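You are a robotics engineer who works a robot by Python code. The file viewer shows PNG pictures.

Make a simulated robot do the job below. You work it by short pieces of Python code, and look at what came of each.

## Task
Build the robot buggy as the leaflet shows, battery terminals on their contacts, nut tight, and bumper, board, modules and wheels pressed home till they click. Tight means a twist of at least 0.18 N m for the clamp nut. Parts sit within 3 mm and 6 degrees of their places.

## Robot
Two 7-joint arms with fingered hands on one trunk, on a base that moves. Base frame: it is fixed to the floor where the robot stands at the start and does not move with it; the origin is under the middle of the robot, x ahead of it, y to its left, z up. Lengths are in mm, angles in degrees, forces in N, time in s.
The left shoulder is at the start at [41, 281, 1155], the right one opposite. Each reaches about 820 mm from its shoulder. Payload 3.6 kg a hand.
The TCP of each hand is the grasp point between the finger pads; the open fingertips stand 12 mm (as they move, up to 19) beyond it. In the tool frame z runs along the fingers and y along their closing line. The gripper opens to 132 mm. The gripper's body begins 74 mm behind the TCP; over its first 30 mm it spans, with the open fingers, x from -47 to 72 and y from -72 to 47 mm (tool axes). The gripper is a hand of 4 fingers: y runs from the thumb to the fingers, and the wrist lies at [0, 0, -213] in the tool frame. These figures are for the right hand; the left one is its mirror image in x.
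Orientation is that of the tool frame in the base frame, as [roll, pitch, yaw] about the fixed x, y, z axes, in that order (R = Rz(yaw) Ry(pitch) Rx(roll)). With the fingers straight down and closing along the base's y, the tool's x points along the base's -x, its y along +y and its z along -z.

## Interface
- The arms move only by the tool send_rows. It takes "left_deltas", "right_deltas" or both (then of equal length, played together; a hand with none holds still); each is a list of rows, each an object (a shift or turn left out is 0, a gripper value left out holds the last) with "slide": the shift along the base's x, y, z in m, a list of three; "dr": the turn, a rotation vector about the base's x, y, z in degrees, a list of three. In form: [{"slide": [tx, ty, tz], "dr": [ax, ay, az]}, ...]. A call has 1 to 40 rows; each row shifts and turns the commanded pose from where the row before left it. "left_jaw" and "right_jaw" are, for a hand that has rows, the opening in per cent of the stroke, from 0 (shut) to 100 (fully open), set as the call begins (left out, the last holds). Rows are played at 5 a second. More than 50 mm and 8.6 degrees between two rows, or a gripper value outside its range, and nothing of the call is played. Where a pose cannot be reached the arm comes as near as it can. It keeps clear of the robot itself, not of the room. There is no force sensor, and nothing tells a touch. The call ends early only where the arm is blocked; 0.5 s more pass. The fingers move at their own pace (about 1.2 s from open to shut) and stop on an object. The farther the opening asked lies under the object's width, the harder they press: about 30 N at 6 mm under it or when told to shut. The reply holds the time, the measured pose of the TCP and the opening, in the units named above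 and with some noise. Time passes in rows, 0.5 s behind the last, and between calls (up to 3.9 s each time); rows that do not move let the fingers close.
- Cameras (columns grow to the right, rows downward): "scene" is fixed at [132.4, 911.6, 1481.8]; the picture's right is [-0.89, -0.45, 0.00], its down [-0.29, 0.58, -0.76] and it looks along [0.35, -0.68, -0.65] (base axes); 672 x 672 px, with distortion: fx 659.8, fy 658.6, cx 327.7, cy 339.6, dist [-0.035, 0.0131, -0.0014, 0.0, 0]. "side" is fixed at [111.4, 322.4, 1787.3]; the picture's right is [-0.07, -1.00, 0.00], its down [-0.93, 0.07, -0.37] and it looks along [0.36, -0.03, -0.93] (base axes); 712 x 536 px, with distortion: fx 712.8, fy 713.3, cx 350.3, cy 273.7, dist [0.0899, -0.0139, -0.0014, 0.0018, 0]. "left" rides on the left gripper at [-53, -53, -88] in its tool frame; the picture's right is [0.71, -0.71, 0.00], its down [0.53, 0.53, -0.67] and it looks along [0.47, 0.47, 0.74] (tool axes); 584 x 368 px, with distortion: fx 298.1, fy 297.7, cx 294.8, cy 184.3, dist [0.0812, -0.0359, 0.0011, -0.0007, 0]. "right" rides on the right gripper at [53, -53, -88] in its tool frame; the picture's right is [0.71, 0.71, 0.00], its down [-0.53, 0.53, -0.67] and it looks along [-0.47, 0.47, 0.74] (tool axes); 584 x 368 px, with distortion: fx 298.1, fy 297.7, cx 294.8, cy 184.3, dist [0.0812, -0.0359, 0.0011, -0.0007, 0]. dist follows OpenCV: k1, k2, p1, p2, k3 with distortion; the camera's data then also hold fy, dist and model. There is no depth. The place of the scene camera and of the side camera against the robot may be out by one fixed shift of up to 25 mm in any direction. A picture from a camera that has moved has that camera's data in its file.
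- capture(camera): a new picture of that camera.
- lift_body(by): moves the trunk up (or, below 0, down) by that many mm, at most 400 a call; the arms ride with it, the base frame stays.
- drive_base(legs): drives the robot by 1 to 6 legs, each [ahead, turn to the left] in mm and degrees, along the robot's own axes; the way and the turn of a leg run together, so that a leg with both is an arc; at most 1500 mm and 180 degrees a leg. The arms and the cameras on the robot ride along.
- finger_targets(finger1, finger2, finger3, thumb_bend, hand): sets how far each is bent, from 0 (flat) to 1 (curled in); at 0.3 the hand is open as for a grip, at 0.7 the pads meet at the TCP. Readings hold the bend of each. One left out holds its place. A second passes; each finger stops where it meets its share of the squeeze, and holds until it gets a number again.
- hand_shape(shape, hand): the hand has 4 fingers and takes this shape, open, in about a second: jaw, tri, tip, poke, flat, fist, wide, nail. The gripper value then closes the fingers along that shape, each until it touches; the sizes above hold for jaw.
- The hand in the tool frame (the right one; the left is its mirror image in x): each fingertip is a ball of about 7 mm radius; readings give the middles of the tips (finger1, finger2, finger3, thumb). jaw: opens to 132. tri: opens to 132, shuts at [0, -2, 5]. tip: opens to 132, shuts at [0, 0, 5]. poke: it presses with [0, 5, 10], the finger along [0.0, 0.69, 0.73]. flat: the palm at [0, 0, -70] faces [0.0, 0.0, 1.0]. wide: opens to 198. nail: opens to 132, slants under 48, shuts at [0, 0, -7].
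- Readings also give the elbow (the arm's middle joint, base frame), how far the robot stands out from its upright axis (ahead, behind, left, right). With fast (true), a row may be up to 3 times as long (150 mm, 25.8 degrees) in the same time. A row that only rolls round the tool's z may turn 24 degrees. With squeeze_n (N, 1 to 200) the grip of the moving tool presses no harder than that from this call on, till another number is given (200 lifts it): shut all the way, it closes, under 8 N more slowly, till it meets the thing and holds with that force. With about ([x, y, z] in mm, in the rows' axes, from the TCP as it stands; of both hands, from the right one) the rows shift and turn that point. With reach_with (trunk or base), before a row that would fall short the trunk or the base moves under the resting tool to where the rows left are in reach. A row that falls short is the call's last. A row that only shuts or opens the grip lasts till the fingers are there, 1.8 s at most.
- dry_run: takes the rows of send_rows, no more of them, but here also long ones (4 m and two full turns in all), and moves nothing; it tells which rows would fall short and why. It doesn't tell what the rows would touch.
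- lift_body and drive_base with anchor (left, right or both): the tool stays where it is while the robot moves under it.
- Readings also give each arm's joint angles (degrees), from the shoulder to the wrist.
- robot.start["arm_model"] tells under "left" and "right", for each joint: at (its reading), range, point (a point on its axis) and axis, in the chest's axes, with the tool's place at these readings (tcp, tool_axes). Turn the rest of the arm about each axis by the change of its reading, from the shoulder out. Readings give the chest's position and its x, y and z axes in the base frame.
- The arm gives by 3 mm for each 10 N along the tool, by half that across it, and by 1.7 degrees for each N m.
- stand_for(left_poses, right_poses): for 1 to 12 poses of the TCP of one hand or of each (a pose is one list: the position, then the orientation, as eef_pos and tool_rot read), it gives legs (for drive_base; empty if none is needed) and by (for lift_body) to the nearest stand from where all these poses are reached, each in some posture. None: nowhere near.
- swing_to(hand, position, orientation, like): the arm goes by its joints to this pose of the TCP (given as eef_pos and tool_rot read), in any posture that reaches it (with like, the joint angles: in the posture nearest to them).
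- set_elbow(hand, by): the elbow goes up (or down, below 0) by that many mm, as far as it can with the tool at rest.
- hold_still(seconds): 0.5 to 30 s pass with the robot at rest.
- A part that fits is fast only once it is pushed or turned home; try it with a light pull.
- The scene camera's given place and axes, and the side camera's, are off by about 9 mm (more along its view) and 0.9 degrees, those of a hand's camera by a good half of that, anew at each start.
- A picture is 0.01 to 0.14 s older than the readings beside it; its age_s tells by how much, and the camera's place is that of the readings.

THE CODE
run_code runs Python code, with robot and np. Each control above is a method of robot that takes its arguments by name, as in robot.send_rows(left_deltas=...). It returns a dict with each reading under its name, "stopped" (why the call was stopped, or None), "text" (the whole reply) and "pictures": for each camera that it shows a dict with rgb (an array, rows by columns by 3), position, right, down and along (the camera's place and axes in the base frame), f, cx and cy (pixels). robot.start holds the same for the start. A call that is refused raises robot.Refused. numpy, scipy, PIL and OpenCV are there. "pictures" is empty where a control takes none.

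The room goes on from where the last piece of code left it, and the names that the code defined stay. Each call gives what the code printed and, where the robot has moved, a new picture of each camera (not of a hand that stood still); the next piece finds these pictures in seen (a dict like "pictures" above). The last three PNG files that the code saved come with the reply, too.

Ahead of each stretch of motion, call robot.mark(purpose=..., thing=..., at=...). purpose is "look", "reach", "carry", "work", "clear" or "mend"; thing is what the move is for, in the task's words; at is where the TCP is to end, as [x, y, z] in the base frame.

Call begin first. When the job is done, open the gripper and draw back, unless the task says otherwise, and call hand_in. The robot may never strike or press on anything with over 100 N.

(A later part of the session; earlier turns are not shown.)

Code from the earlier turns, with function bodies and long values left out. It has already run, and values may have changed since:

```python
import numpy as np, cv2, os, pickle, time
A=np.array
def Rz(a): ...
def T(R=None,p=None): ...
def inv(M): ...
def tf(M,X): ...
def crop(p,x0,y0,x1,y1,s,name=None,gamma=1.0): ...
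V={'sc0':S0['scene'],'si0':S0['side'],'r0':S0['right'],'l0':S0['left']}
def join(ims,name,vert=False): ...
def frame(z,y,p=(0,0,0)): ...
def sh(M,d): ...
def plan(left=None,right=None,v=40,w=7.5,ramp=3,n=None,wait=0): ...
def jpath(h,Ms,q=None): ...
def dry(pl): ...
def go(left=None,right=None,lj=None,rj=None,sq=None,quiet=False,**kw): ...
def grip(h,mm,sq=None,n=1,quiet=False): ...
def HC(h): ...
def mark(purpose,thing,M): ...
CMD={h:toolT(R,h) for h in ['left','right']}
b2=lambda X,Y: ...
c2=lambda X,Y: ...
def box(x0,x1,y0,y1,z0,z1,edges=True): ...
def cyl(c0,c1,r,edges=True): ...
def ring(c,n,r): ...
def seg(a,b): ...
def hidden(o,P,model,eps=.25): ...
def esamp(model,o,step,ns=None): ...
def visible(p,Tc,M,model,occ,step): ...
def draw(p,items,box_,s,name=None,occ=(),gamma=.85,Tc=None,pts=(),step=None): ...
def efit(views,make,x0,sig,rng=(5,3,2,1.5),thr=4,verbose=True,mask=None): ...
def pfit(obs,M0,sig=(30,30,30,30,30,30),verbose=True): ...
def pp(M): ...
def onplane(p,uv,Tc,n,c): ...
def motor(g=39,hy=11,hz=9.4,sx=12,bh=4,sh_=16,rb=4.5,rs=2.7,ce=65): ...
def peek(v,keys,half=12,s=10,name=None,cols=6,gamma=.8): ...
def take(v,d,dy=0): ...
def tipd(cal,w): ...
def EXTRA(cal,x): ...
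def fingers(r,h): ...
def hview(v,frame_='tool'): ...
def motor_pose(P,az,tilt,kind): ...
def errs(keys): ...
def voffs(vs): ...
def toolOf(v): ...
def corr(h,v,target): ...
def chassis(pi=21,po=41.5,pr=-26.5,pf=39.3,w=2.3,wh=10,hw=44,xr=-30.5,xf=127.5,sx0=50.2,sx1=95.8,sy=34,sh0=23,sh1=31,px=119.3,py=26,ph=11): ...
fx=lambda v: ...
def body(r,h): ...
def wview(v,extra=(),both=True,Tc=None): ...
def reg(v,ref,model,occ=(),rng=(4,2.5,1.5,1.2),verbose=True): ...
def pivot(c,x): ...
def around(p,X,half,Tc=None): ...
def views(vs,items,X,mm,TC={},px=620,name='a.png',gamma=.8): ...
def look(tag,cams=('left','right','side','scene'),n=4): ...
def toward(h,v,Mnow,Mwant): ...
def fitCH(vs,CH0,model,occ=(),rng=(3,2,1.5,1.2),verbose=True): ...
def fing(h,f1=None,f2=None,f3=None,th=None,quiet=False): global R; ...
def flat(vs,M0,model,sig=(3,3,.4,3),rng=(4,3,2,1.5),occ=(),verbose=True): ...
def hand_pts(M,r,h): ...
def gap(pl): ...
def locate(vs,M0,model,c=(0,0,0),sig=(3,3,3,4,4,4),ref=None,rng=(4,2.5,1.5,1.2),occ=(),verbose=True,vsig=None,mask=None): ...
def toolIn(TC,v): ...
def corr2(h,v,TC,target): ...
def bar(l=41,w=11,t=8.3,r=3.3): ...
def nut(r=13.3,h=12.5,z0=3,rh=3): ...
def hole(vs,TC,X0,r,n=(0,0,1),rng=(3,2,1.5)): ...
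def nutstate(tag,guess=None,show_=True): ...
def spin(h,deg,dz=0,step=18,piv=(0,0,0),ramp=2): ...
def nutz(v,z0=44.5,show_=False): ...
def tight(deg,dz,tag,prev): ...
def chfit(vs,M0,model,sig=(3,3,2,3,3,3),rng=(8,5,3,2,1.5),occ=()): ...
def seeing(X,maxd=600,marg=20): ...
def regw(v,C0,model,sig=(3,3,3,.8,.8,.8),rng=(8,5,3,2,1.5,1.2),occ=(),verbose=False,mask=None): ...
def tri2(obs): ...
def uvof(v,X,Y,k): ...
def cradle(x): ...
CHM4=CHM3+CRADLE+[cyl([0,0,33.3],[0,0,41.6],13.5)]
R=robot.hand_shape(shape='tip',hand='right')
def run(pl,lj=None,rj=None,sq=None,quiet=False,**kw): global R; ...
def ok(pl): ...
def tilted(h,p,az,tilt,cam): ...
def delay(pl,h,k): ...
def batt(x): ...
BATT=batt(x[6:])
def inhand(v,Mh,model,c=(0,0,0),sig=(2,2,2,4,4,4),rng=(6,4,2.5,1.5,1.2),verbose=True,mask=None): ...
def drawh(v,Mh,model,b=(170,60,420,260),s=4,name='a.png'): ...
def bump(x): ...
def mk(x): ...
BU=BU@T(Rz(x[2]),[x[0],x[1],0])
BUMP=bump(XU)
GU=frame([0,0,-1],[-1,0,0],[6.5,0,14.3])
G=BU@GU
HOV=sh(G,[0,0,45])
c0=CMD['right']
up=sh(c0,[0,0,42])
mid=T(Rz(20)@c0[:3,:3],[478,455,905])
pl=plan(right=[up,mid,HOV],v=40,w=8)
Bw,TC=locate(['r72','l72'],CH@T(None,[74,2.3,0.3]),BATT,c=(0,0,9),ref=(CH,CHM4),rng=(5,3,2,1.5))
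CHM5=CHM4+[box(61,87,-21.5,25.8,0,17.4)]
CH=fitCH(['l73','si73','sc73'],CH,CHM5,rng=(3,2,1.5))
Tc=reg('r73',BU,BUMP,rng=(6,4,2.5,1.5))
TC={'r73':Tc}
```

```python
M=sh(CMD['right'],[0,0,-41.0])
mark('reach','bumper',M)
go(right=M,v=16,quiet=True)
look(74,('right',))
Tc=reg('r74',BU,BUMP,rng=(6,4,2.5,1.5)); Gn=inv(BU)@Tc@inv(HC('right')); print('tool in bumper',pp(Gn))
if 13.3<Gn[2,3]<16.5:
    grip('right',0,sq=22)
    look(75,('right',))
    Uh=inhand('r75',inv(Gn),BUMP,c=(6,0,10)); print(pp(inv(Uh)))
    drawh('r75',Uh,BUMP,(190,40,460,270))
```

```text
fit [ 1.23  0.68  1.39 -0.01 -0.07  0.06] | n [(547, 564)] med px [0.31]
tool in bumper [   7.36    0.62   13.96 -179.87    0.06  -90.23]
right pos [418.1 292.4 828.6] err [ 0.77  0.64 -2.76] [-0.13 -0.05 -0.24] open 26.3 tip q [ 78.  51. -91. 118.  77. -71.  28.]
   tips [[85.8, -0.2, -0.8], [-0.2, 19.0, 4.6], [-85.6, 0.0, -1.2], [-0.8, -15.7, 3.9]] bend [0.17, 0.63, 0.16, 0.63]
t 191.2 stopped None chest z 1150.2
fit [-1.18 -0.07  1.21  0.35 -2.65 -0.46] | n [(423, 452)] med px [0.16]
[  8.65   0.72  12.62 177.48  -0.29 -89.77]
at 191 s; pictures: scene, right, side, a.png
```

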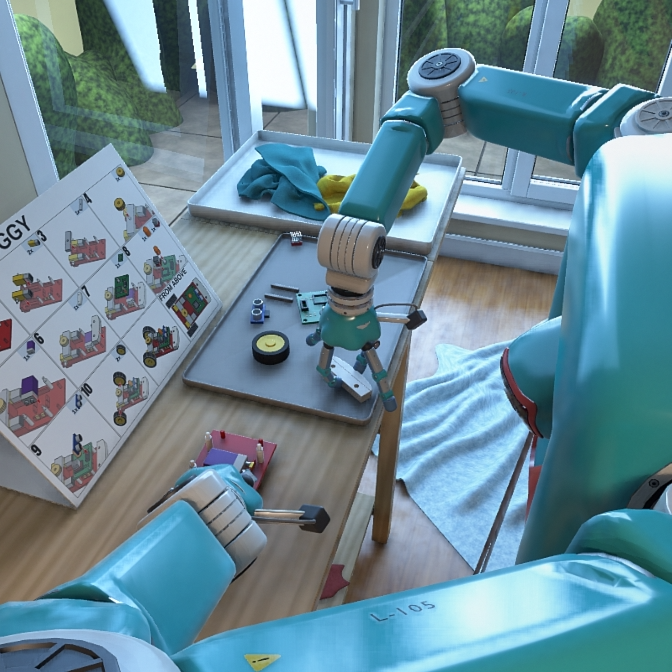

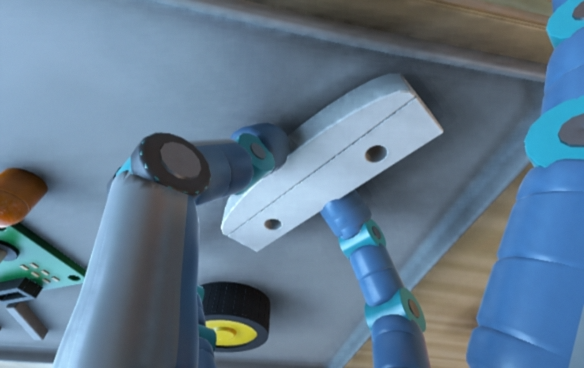

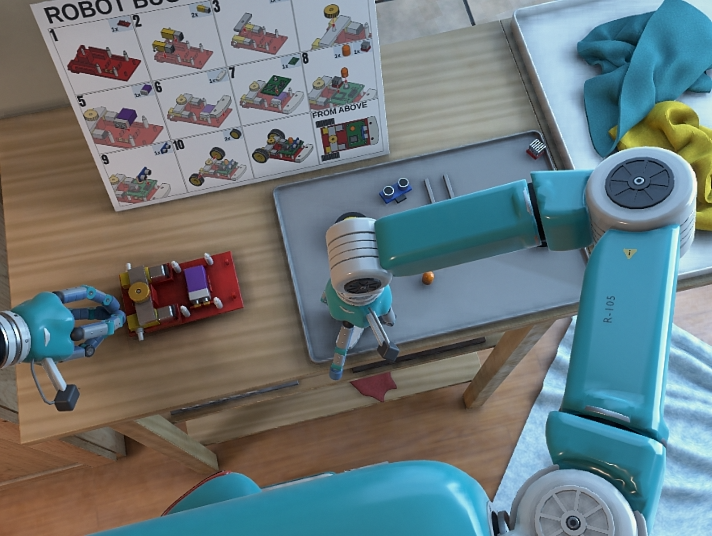

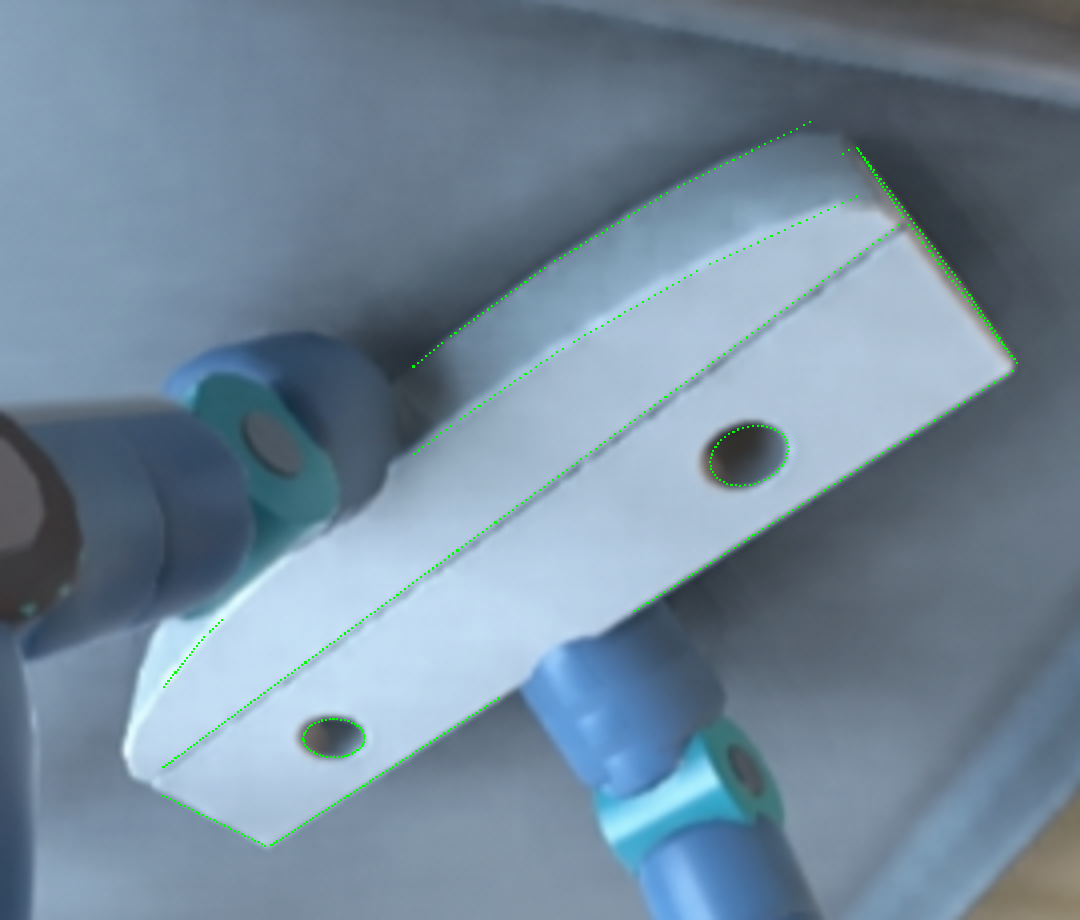

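```python
YS=A([0,10,20,30,38,43.])
def bump(x):
    xb,xg,w,H,hs,hr=x[:6]; xs=np.r_[x[6:12][::-1],x[7:12]]; ys=np.r_[-YS[::-1],YS[1:]]
    m=[box(xb,xg,-w,w,0,H,False),ring([0,hs,H],[0,0,1],hr),ring([0,-hs,H],[0,0,1],hr)]
    for z in (0,H):
        m.append(seg([xb,-w,z],[xb,w,z]))
        for s_ in(1,-1): m.append(seg([xb,s_*w,z],[xg,s_*w,z]))
        for i in range(10): m.append(seg([xs[i],ys[i],z],[xs[i+1],ys[i+1],z]))
    for s_ in(1,-1): m.append(seg([xb,s_*w,0],[xb,s_*w,H]))
    for i in range(10): m.append(box(xg-1,min(xs[i],xs[i+1]),ys[i]-.3,ys[i+1]+.3,0,H,False))
    return m
vs=['si66','si65','sc66','sc69','r69','l9','l22','r73','r74']
def mk(x):
    M=BU@T(Rz(x[2]),[x[0],x[1],0]); m=bump(x[3:15]); return [(M,m)]*4+[(sh(M,x[15+3*i:18+3*i]),m) for i in range(5)]
x=efit([wview(v) for v in vs],mk,[0,0,0,-8,9.5,46,12.4,26.1,3.3,21,20.8,20,18.5,16.5,15]+[0]*9+[-1.6,.3,1.4,1.2,.7,1.4],[2,2,3,1,.01,2,2,.1,.4,2,2,2,2,2,2]+[.5]*15,rng=(3,2,1.5,1.2))
XU=x[3:15].copy(); BUMP=bump(XU); BU=BU@T(Rz(x[2]),[x[0],x[1],0])
G74=inhand('r74',inv(Gn),BUMP,c=(6,0,10)); print('74',pp(inv(G74)))
Uh=inhand('r75',inv(Gn),BUMP,c=(6,0,10)); print('75',pp(inv(Uh)))
join([drawh(v,M_,BUMP,(200,50,460,270),2.7,None) for v,M_ in (('r74',G74),('r75',Uh))],'a.png')
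```

```text
fit [ 0.13  0.16  0.13 -8.19  9.5  46.12 12.08 26.07  3.41 20.97 20.71 19.99 18.58 16.68 14.54 -0.04 -0.02  0.26 -0.5  -0.64  0.34 -1.59  0.79  0.63 -1.59  0.39
  1.54  1.22  0.72  1.63] | n [(117, 122), (111, 122), (134, 134), (133, 134), (68, 68), (67, 67), (98, 100), (280, 286), (423, 436)] med px [0.15, 0.17, 0.09, 0.09, 0.2, 0.1, 0.11, 0.08, 0.13]
fit [ 0.13  0.2   0.29 -0.3   0.11  0.26] | n [(422, 436)] med px [0.11]
74 [   7.23    0.39   13.68 -179.76    0.36  -90.49]
fit [-0.91  0.12  1.29 -0.02 -0.43 -0.14] | n [(316, 324)] med px [0.09]
75 [  8.29   0.5   12.65 179.7    0.07 -90.09]
at 191 s; pictures: a.png
```

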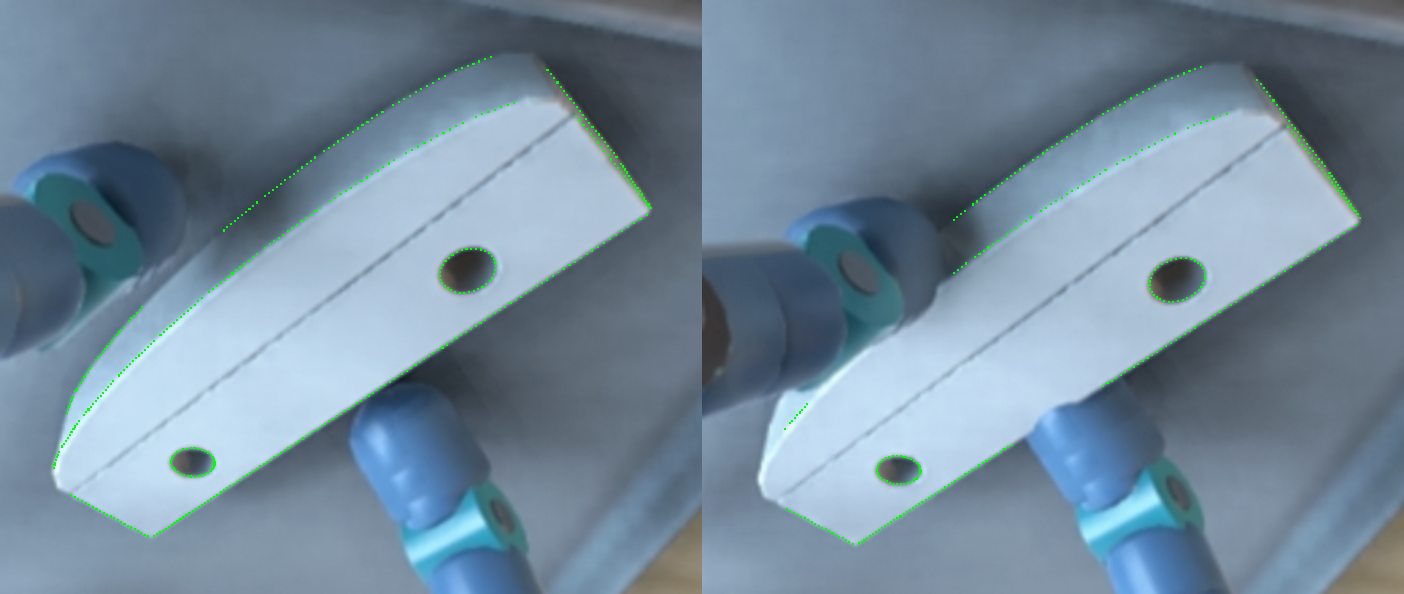

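```python
SU=CH@T(None,[119.05,0,0]); PU=SU@inv(Uh)
pl=plan(right=[sh(CMD['right'],[0,0,38]),sh(PU,[-6,-25,34]),sh(PU,[0,0,18.5])],v=36,w=7.5)
gap(pl); print(jpath('right',pl['right'])[::4].round(0))
mark('carry','bumper',PU)
run(pl)
look(76)
Uh=inhand('r76',Uh,BUMP,c=(6,0,10)); print('tool in bumper',pp(inv(Uh)))
Uw,TC=locate(['r76','l76','si76','sc76'],toolOf('r76')@Uh,BUMP,c=(6,0,6),ref=(CH,CHM5),rng=(5,3,2,1.5))
print('bumper in chassis',pp(inv(CH)@Uw),'from hand cam',pp(inv(CH)@toolIn(TC,'r76')@Uh))
views(['r76','l76'],[(Uw,BUMP),(CH,CHM5)],tf(CH,[105,0,15]),70,TC,px=700)
```

```text
hand gap [237. 237. 237. 224. 200. 176. 154. 131. 111. 101.  97.]
lowest L [894. 894. 894. 894. 894. 894. 894. 894. 894. 894. 894.]
lowest R [812. 819. 837. 850. 850. 851. 851. 852. 850. 841. 837.]
[[ 77.  51. -91. 118.  77. -71.  27.   0.]
 [ 83.  46. -88. 112.  84. -74.  16.   0.]
 [ 87.  27. -86.  86.  89. -76. -16.   0.]]
right pos [489.3 460.2 854.8] err [ 0.54  0.38 -1.84] [-0.27 -0.18  0.18] open 26.3 tip q [ 86.  22. -86.  79.  88. -76. -18.]
   tips [[75.4, 0.8, 4.2], [-0.2, 19.0, 4.6], [-82.2, -0.1, 0.6], [-0.8, -15.7, 3.9]] bend [0.28, 0.63, 0.19, 0.63]
t 193.6 stopped None chest z 1149.6
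fit [ 0.05  0.24  0.66 -0.74 -2.97  0.64] | n [(317, 329)] med px [0.2]
tool in bumper [  8.33   0.21  11.88 176.72   0.79 -90.76]
fit [-0.98  0.21  1.26 -0.02  0.07  0.15] | n [(661, 814)] med px [0.37]
fit [-0.85  0.42  1.03 -0.04  0.04  0.12] | n [(1449, 1615)] med px [0.35]
fit [-0.74 -0.15 -0.41 -0.   -0.    0.  ] | n [(906, 989)] med px [0.29]
fit [-0.65 -0.06 -0.31 -0.    0.   -0.  ] | n [(235, 249)] med px [0.32]
fit [-0.05  0.88 -2.05  0.81  3.32 -0.81 -0.    0.01  0.01 -0.01  0.   -0.01  0.   -0.02 -0.    0.01  0.01 -0.  ] | n [(294, 325), (86, 89), (24, 25), (24, 25), (24, 25), (89, 92), (89, 92), (89, 92)] med px [0.14, 0.16, 0.26, 0.26, 0.26, 0.14, 0.14, 0.14]
bumper in chassis [119.63   0.99  15.76   0.15   0.11  -0.07] from hand cam [120.32   0.93  16.22  -0.61  -3.2    0.6 ]
at 194 s; pictures: scene, right, side, a.png
```

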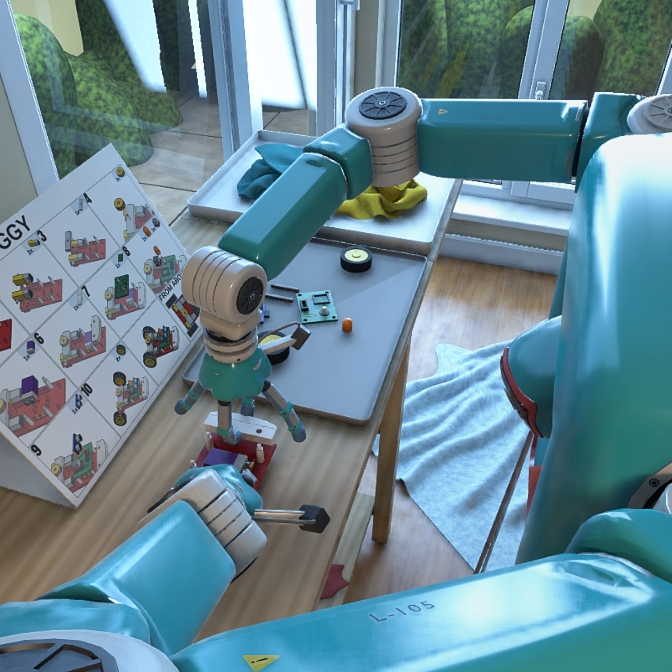

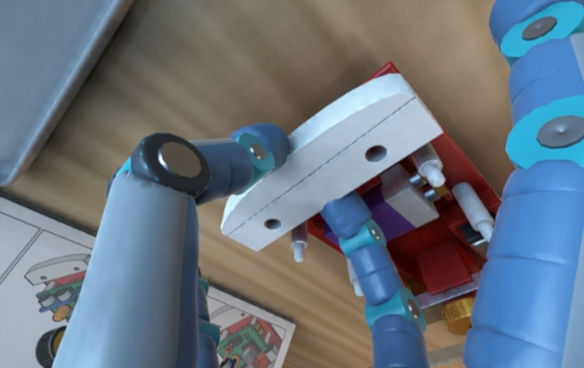

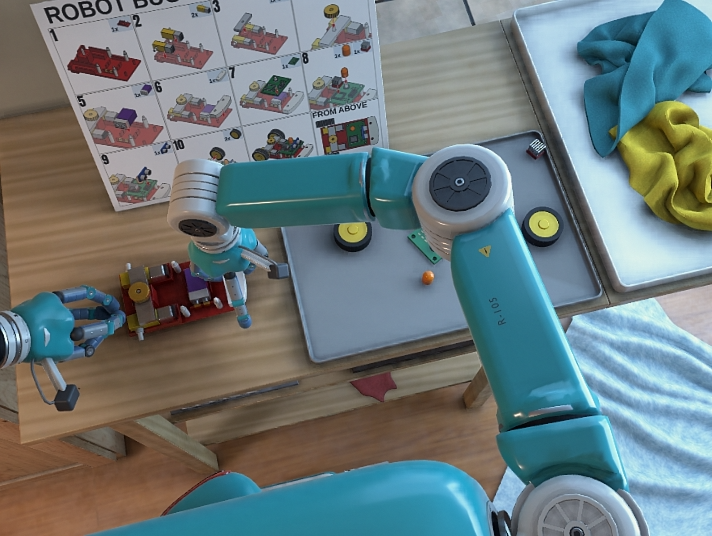

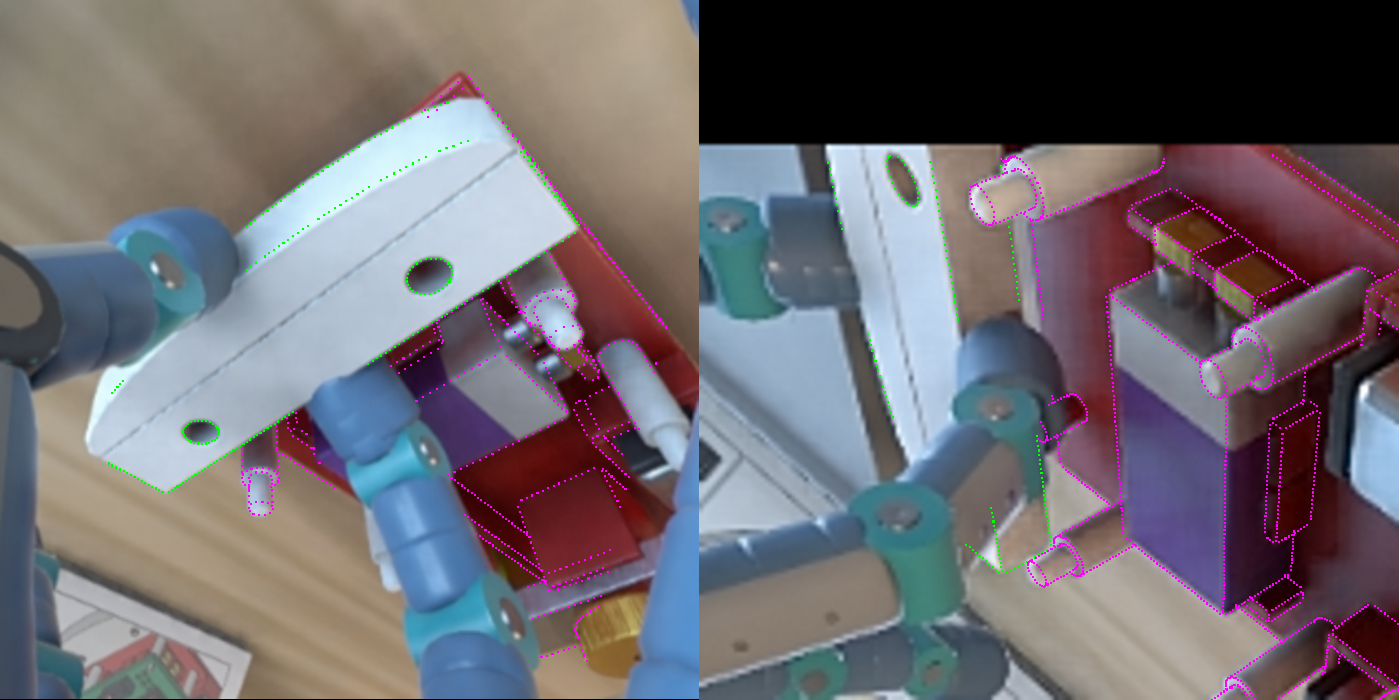

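```python
d=CH[:3,:3]@[-.7,-1.15,0]
M1=sh(CMD['right'],d+[0,0,-2]); M2=sh(M1,[0,0,-6.5])
mark('carry','bumper',M2)
run({'right':[CMD['right'],M1,M1,sh(M1,[0,0,-3.3]),M2]})
look(77)
Uw,TC=locate(['r77','l77','si77','sc77'],sh(Uw,d+[0,0,-8.5]),BUMP,c=(6,0,6),ref=(CH,CHM5),rng=(5,3,2,1.5),sig=(3,3,3,2,2,2))
print('bumper in chassis',pp(inv(CH)@Uw),'tool in bumper',pp(inv(Uw)@toolIn(TC,'r77')))
views(['r77','l77'],[(Uw,BUMP),(CH,CHM5)],tf(CH,[105,0,15]),70,TC,px=700)
```

```text
right pos [488.5 460.3 846.4] err [ 1.    0.01 -1.74] [-0.15 -0.26  0.18] open 26.2 tip q [ 86.  21. -86.  79.  88. -75. -18.]
   tips [[75.4, 0.8, 4.2], [-0.2, 19.0, 4.6], [-83.1, 0.4, 1.1], [-0.8, -15.7, 3.9]] bend [0.28, 0.63, 0.19, 0.63]
t 194.8 stopped None chest z 1149.6
fit [-1.26 -0.81  0.17 -0.17  0.16 -0.03] | n [(601, 779)] med px [0.34]
fit [-0.91  0.44  1.06 -0.01  0.05  0.17] | n [(1414, 1571)] med px [0.36]
fit [-0.78 -0.18 -0.35 -0.   -0.    0.  ] | n [(904, 979)] med px [0.3]
fit [-0.58 -0.03 -0.34  0.    0.   -0.  ] | n [(217, 225)] med px [0.33]
fit [-0.17  0.3   0.1  -0.24 -2.65  0.29  0.02  0.02 -0.   -0.   -0.   -0.   -0.    0.01  0.   -0.02 -0.02  0.  ] | n [(329, 329), (60, 65), (27, 27), (27, 27), (27, 27), (88, 88), (88, 88), (88, 88)] med px [0.29, 0.49, 0.14, 0.14, 0.14, 0.25, 0.25, 0.25]
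bumper in chassis [119.05   0.09   7.09  -0.09  -2.54   0.23] tool in bumper [  8.45   0.36  12.19 177.35   0.51 -90.27]
at 195 s; pictures: scene, right, side, a.png
```

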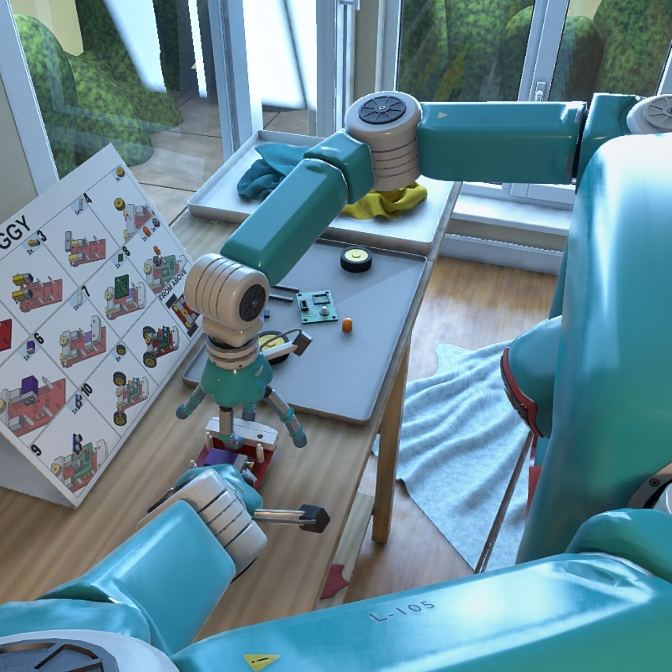

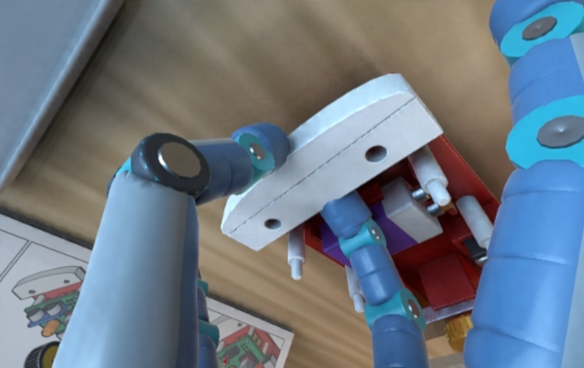

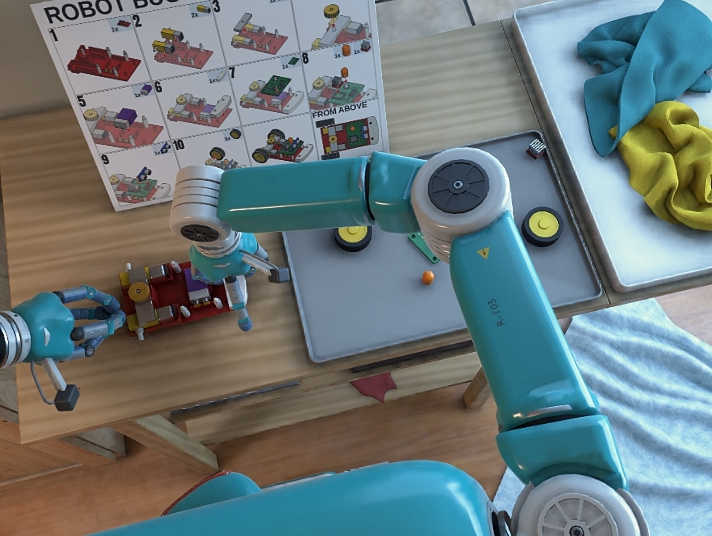

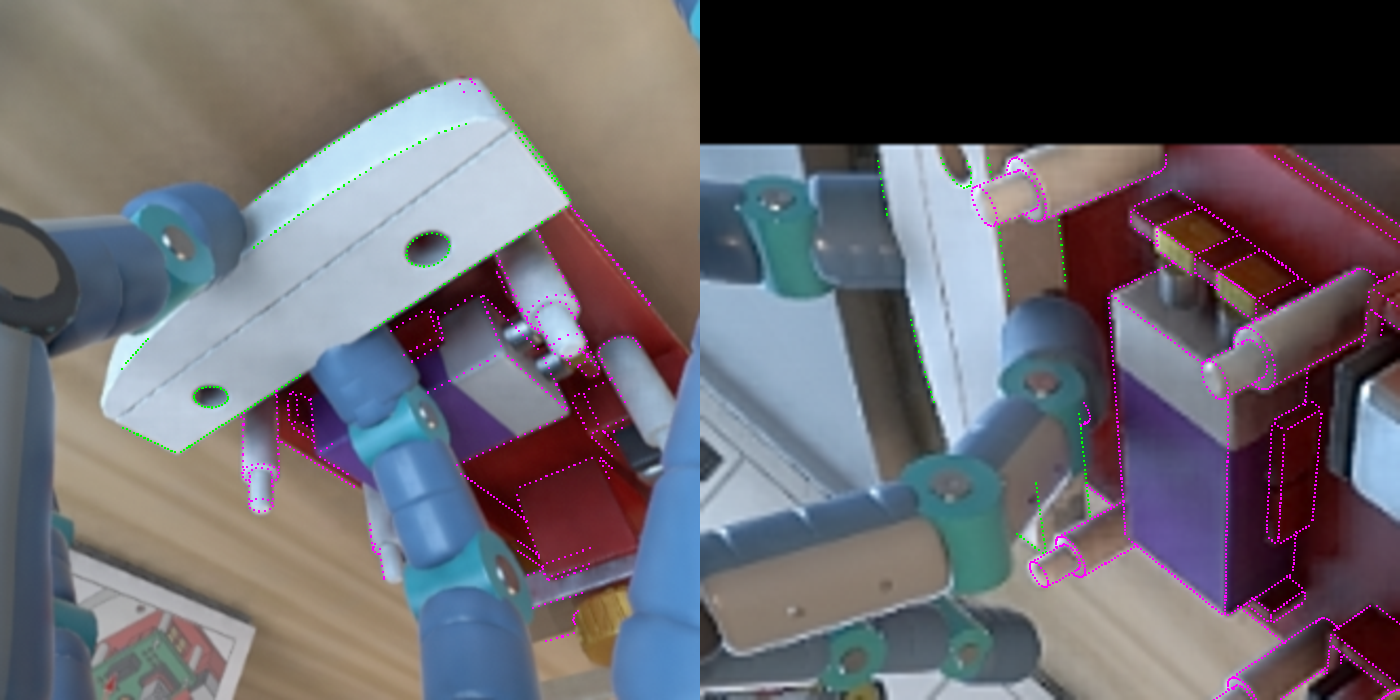

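```python
print('left tool in chassis',pp(inv(CH)@toolIn(TC,'l77')),'cmd',pp(inv(CH)@CMD['left']))
HDl=tilted('left',[0,0,56.8],205,42,90)
tips=tf(HDl,A(R['left_fingertips'])); print(tips)
dl=(inv(CH)@toolIn(TC,'l77'))[:3,3]-(inv(CH)@CMD['left'])[:3,3]
HD=CH@sh(HDl,-dl+[0,0,-3.5])
pl=plan(left=[sh(HD,[0,0,14]),HD],v=14,w=4)
n=len(pl['left']); pl['right']=[CMD['right']]*n
gap(pl); del pl['right']; print(jpath('left',pl['left'])[::2].round(0)); ok(pl)
```

```text
left tool in chassis [-31.43 -43.93  88.92 143.7   22.9  142.44] cmd [-30.85 -45.01  88.   143.59  22.57 142.49]
[[ 9.83 -2.67 57.35]
 [ 5.28  8.78 55.71]
 [-3.28  5.65 47.93]
 [ 1.2  -5.92 49.6 ]]
hand gap [96. 94. 89. 80. 70. 60. 54. 54. 53.]
lowest L [894. 893. 890. 885. 880. 875. 869. 861. 858.]
lowest R [828. 828. 828. 828. 828. 828. 828. 828. 828.]
[[ 101.   66. -121.  128. -145.   15.  -86.    0.]
 [ 100.   64. -120.  126. -143.   14.  -85.    0.]
 [  99.   60. -118.  121. -141.   13.  -82.    0.]
 [  97.   56. -118.  116. -138.   12.  -80.    0.]
 [  95.   56. -116.  115. -140.   13.  -80.    0.]]
DRY: ['every row is in reach']
at 195 s; pictures: scene, side
```

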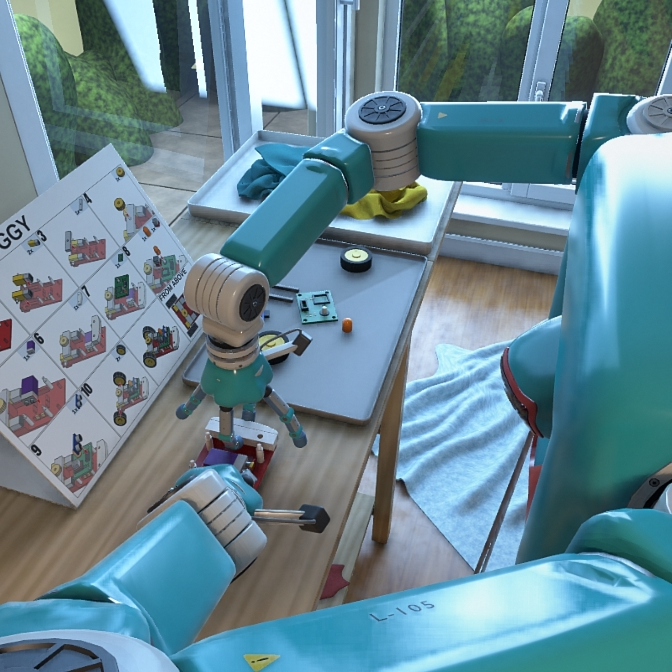

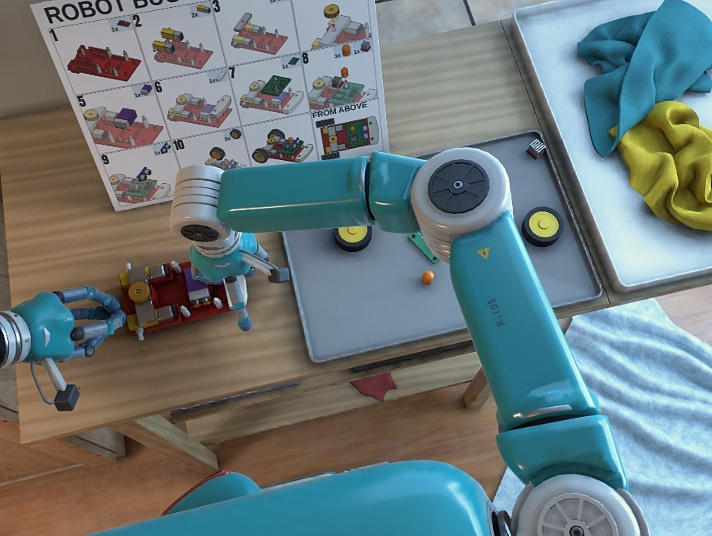

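```python
c0=CMD['right']; n=len(pl['left'])
pl['right']=[c0]*(n-1)+[sh(c0,[0,0,-z]) for z in (1.5,3.5,5.5,7.5)]; pl['left']=pl['left']+[pl['left'][-1]]*3
mark('work','bumper',pl['right'][-1])
run(pl)
look(78)
BUMP2=[m for m in BUMP if not(m[0]=='seg' and m[1][2]>1 and m[2][2]>1 and m[1][0]>12 and m[2][0]>12)]
def state(tag,M0,model,chm,c=(0,0,0),cams=('r','l','si','sc'),sig=(2,2,3,2,2,2),rng=(5,3,2,1.5),show_=(('r','l'),70),X=None):
    vs=[k+str(tag) for k in cams]; TC={v:regw(v,CH,chm,sig=(1.5,1.5,1.5,.5,.5,.5) if v[0] in 'rl' else (.8,.8,.5,.1,.1,.3),rng=(6,4,2.5,1.5,1.2) if v[0] in 'rl' else (2,1.5,1.2),occ=[(M0,model)]) for v in vs}
    vv=[v for v in vs for k in range(1 if v[0] in 'rl' else 3)]
    x=efit([wview(v,[(CH,chm)],Tc=TC[v]) for v in vv],lambda x:(M0@pivot(c,x),model),np.zeros(6),sig,rng=rng); M=M0@pivot(c,x)
    print('part in chassis',pp(inv(CH)@M))
    for v in vs:
        if v[0] in 'rl': print(' ',v,'tool in chassis',pp(inv(CH)@toolIn(TC,v)),'cmd',pp(inv(CH)@V[v]['cmd'][V[v]['cam']])[:3],'in part',pp(inv(M)@toolIn(TC,v)))
    if show_: views([k+str(tag) for k in show_[0]],[(M,model),(CH,chm)],tf(M,c) if X is None else X,show_[1],TC,px=1400//len(show_[0]))
    return M,TC
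Uw,TC=state(78,sh(SU,[0,0,1]),BUMP2,CHM5,c=(6,0,6),X=tf(CH,[105,0,10]))
```

```text
left pos [463.3 583.2 881.7] err [-0.35 -0.87  3.83] [-0.43 -0.15  0.02] open 4.9 jaw q [  95.   57. -115.  116. -135.   13.  -85.]
   tips [[-9.0, -0.3, 4.8], [0.1, 8.0, 6.5], [8.2, -0.6, 4.1], [-0.1, -6.8, 5.3]] bend [0.69, 0.68, 0.7, 0.69]
right pos [487.9 461.2 841.2] err [0.4  0.91 0.56] [-0.11 -0.46 -0.02] open 26.3 tip q [ 85.  21. -86.  79.  87. -75. -18.]
   tips [[75.4, 0.8, 4.2], [-0.2, 19.0, 4.6], [-83.1, 0.4, 1.1], [-0.2, -17.3, 3.5]] bend [0.28, 0.63, 0.19, 0.63]
t 197.4 stopped None chest z 1147.3
fit [-0.12 -0.02  0.48 -0.46  1.32  0.11] | n [(275, 275), (20, 24), (11, 11), (11, 11), (11, 11), (66, 67), (66, 67), (66, 67)] med px [0.18, 0.85, 0.15, 0.15, 0.15, 0.19, 0.19, 0.19]
part in chassis [118.79  -0.08   1.62  -0.46   1.32   0.1 ]
  r78 tool in chassis [126.99   0.44  14.02 179.55   0.25 -89.91] cmd [126.64  -0.65  15.15] in part [   7.91    0.41   12.59 -179.13    0.71  -90.  ]
  l78 tool in chassis [  0.77  -1.55  55.75 146.74  28.75 151.02] cmd [ 0.58 -1.08 52.38] in part [-119.24   -1.67   51.38  145.54   29.67  150.33]
at 197 s; pictures: scene, right, left, side, a.png
```

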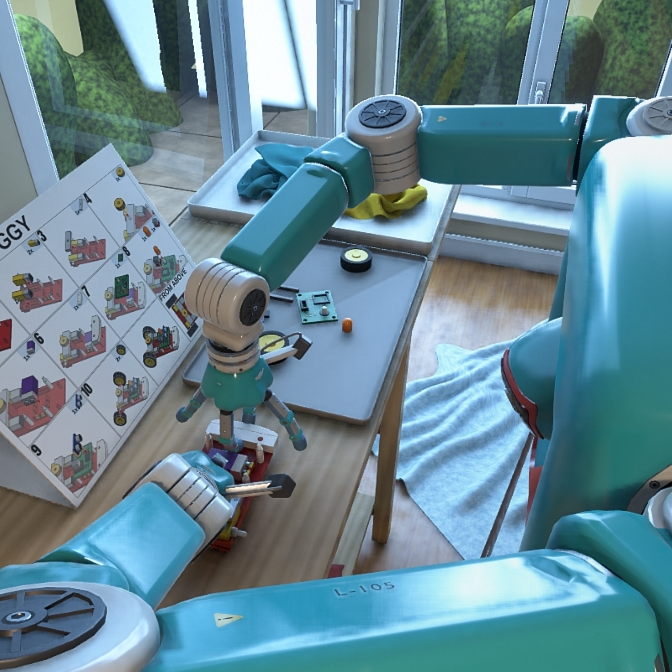

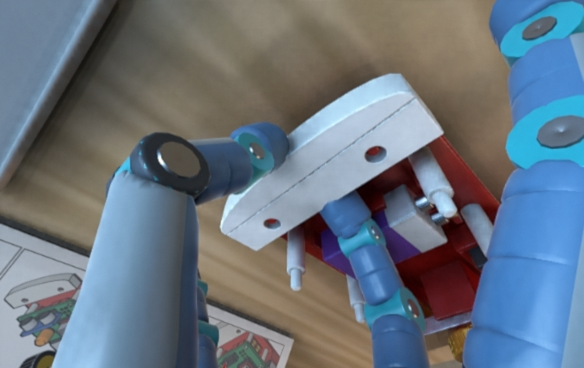

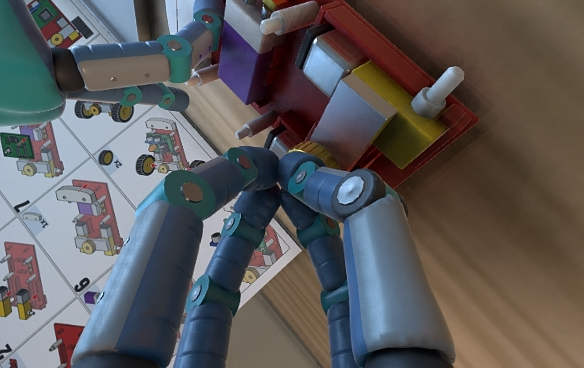

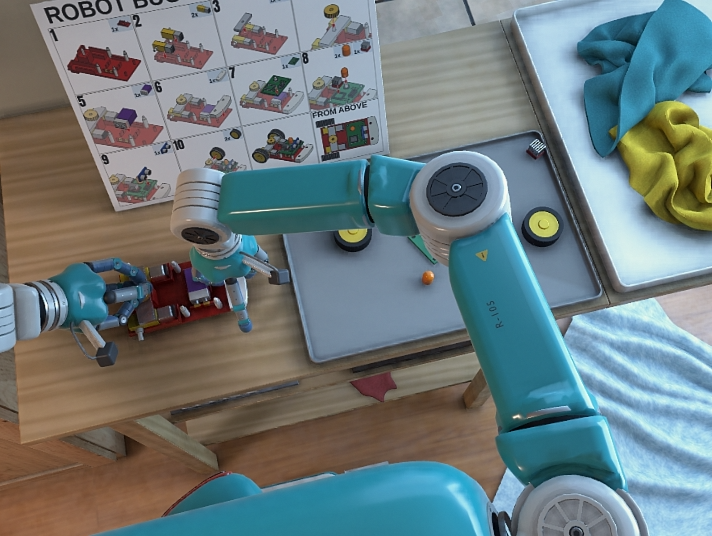

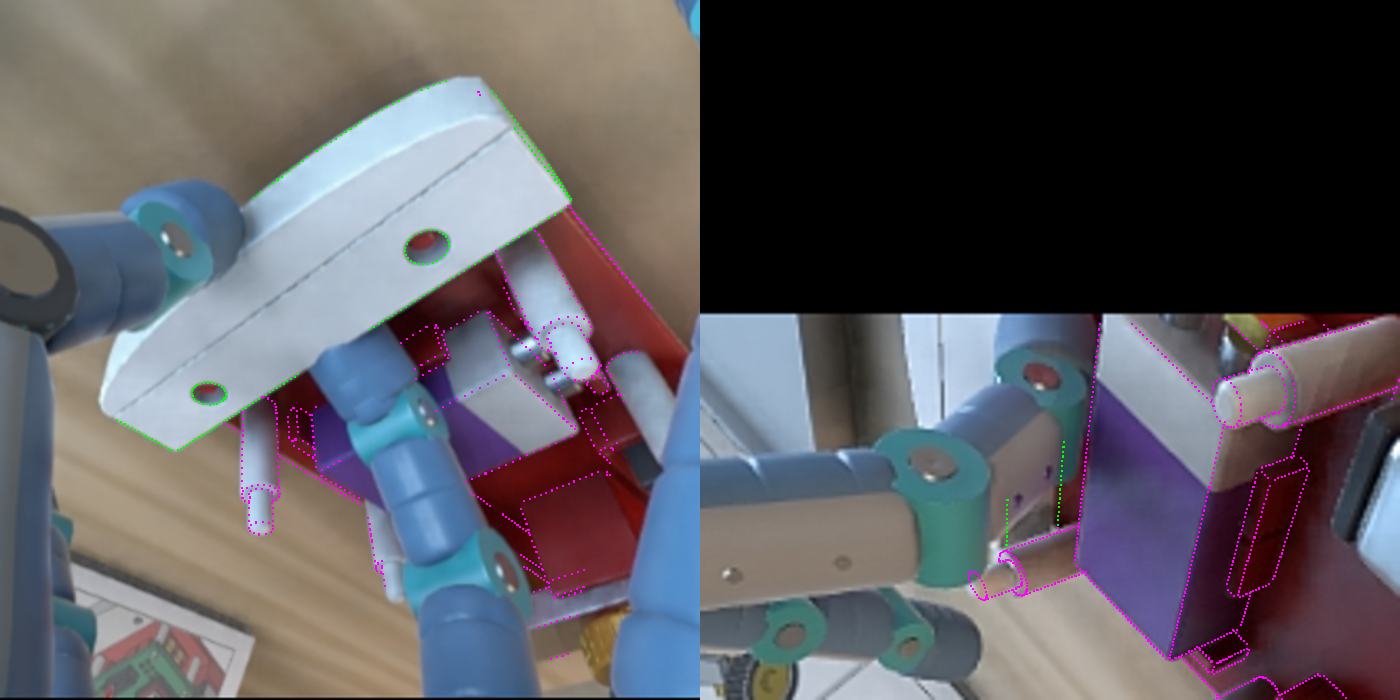

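```python
c0=CMD['right']
pl={'right':[c0]+[sh(c0,[0,0,-z]) for z in (1.5,3,4.5,4.5)]}
mark('work','bumper',pl['right'][-1])
run(pl,sq=28)
look(79)
Uw,TC=state(79,sh(SU,[0,0,.5]),BUMP2,CHM5,c=(6,0,6),X=tf(CH,[105,0,10]))
join([crop(V[v],355,135,395,172,11,gamma=1) for v in ['r77','r78','r79']],'b.png')
```

```text
right pos [489.1 461.  839.5] err [1.6  0.71 3.36] [-0.29 -0.59  0.18] open 26.3 tip q [ 85.  21. -87.  78.  87. -75. -18.]
   tips [[75.4, 0.8, 4.2], [-0.2, 19.0, 4.6], [-83.1, 0.4, 1.1], [-0.2, -17.3, 3.5]] bend [0.28, 0.64, 0.19, 0.63]
t 198.5 stopped None chest z 1147.3
fit [ 0.41  0.15  0.14 -0.33  0.74  0.09] | n [(278, 278), (14, 14), (14, 14), (14, 14), (14, 14), (67, 68), (67, 68), (67, 68)] med px [0.16, 0.96, 0.11, 0.11, 0.11, 0.18, 0.18, 0.18]
part in chassis [119.38   0.11   0.72  -0.33   0.74   0.08]
  r79 tool in chassis [127.18   0.75  12.34 179.64   0.23 -90.  ] cmd [126.64  -0.65  10.65] in part [   7.65    0.56   11.72 -179.62    0.56  -90.08]
  l79 tool in chassis [  0.61  -1.64  56.52 146.87  28.58 151.19] cmd [ 0.58 -1.08 52.38] in part [-119.48   -1.89   54.26  146.14   29.07  150.75]
at 199 s; pictures: scene, side, a.png, b.png
```

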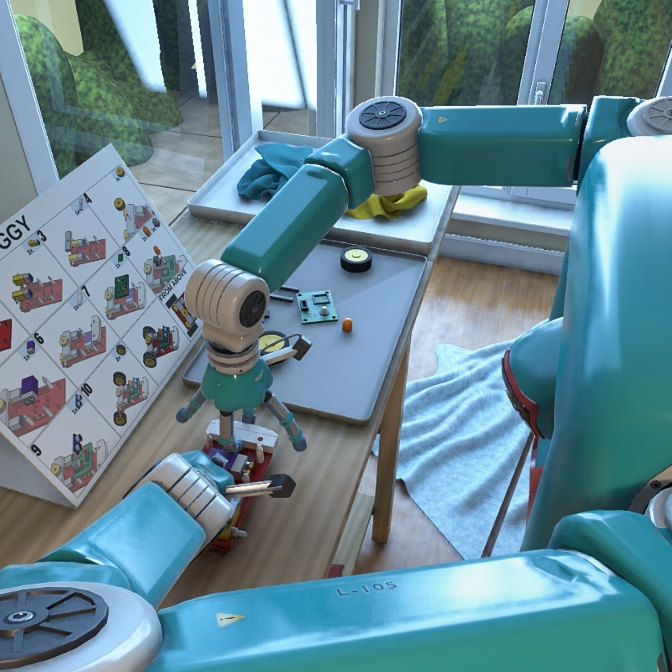

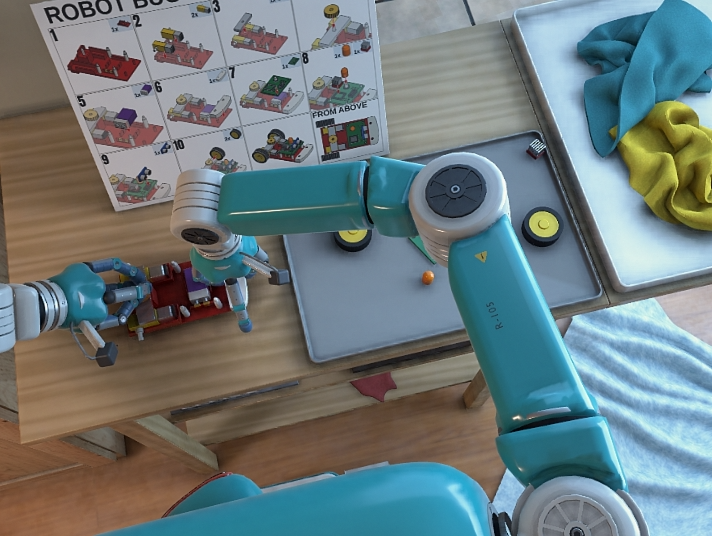

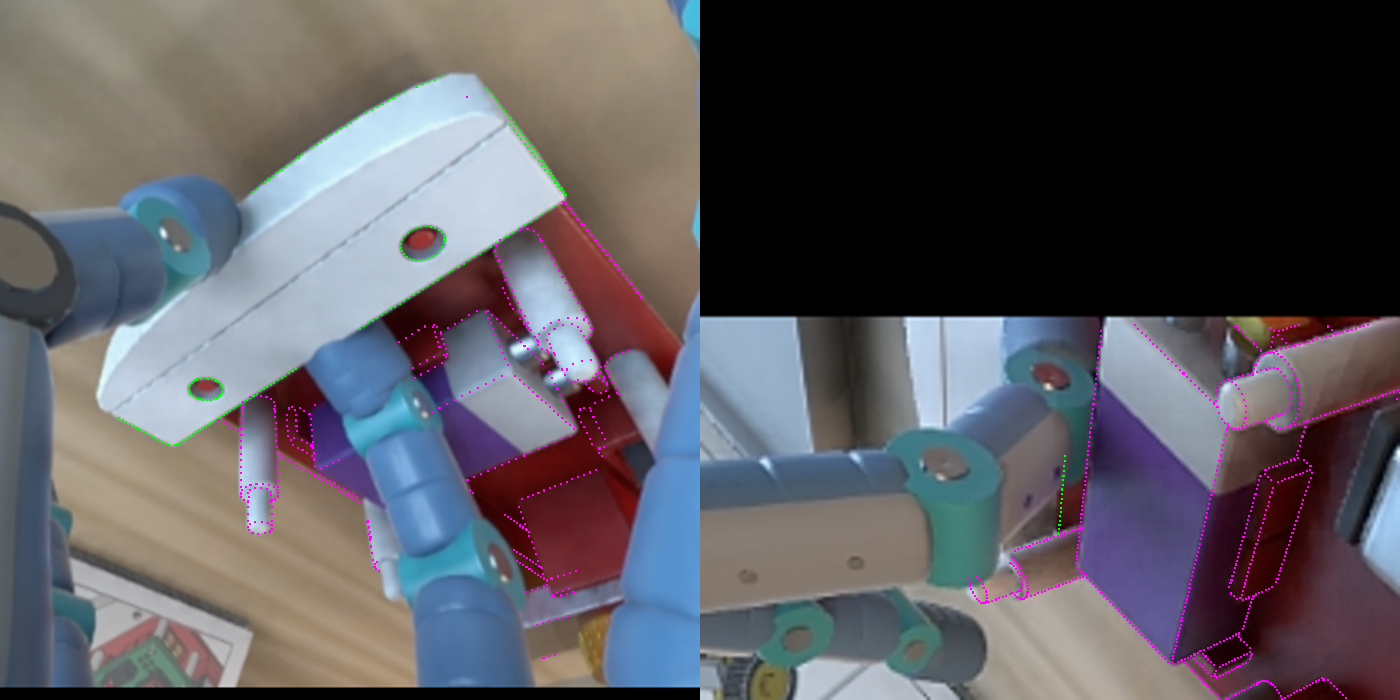

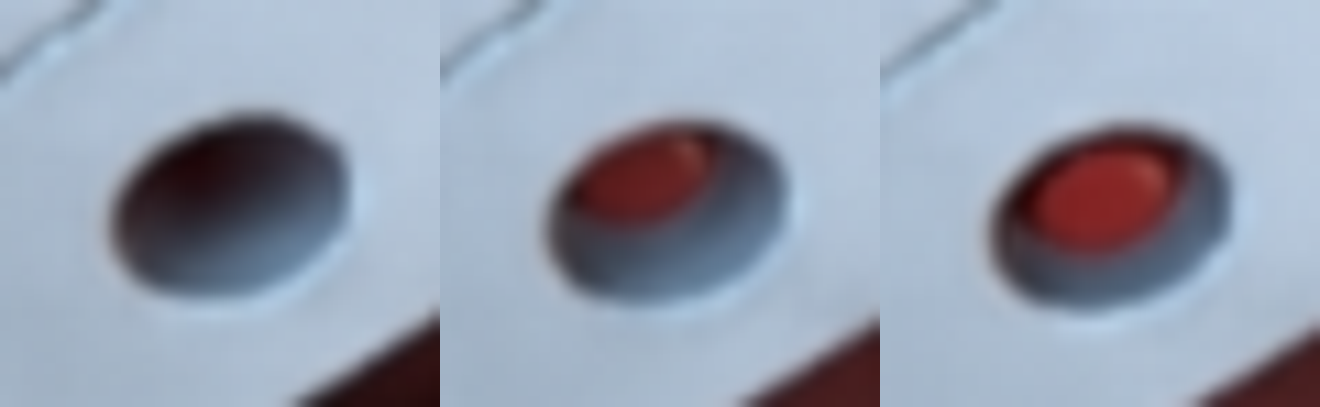

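```python
c0=CMD['right']
run({'right':[c0,sh(c0,[0,0,-2.2])]})
look(80,('right','left'))
c0=CMD['right']
pl={'right':[c0]+[sh(c0,[0,0,z]) for z in (3,6,8.5,10.5,12)]}
mark('work','bumper',pl['right'][-1])
run(pl)
look(81)
join([crop(V[v],355,135,395,172,11,gamma=1) for v in ['r79','r80','r81']],'b.png')
for t in (80,81):
    for v in ('r%d'%t,'l%d'%t):
        Tc=regw(v,CH,CHM5,sig=(2,2,3,2,2,2),occ=[(SU,BUMP2)]); print(v,pp(inv(CH)@Tc@inv(HC(V[v]['cam']))))
```

```text
right pos [489.  461.2 839.2] err [1.5  0.91 5.26] [-0.17 -0.67  0.18] open 26.3 tip q [ 85.  21. -87.  78.  87. -75. -18.]
   tips [[75.4, 0.8, 4.2], [-0.2, 19.0, 4.6], [-83.1, 0.4, 1.1], [-0.2, -17.3, 3.5]] bend [0.28, 0.64, 0.19, 0.63]
t 199.2 stopped None chest z 1147.3
right pos [488.  460.6 842.7] err [ 0.5   0.31 -3.24] [-0.45 -0.32  0.08] open 25.4 tip q [ 85.  21. -86.  79.  87. -75. -18.]
   tips [[75.4, 0.8, 4.2], [-0.2, 19.0, 4.6], [-83.1, 0.4, 1.1], [-0.2, -17.3, 3.5]] bend [0.28, 0.63, 0.19, 0.63]
t 200.5 stopped None chest z 1147.2
r80 [127.24   0.67  12.06 179.59   0.38 -90.01]
l80 [  0.67  -1.13  56.25 146.67  28.81 150.95]
r81 [127.66   0.62  13.62 178.92   0.09 -89.57]
l81 [  0.87  -0.63  56.47 147.06  28.39 151.54]
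at 201 s; pictures: scene, right, side, b.png
```

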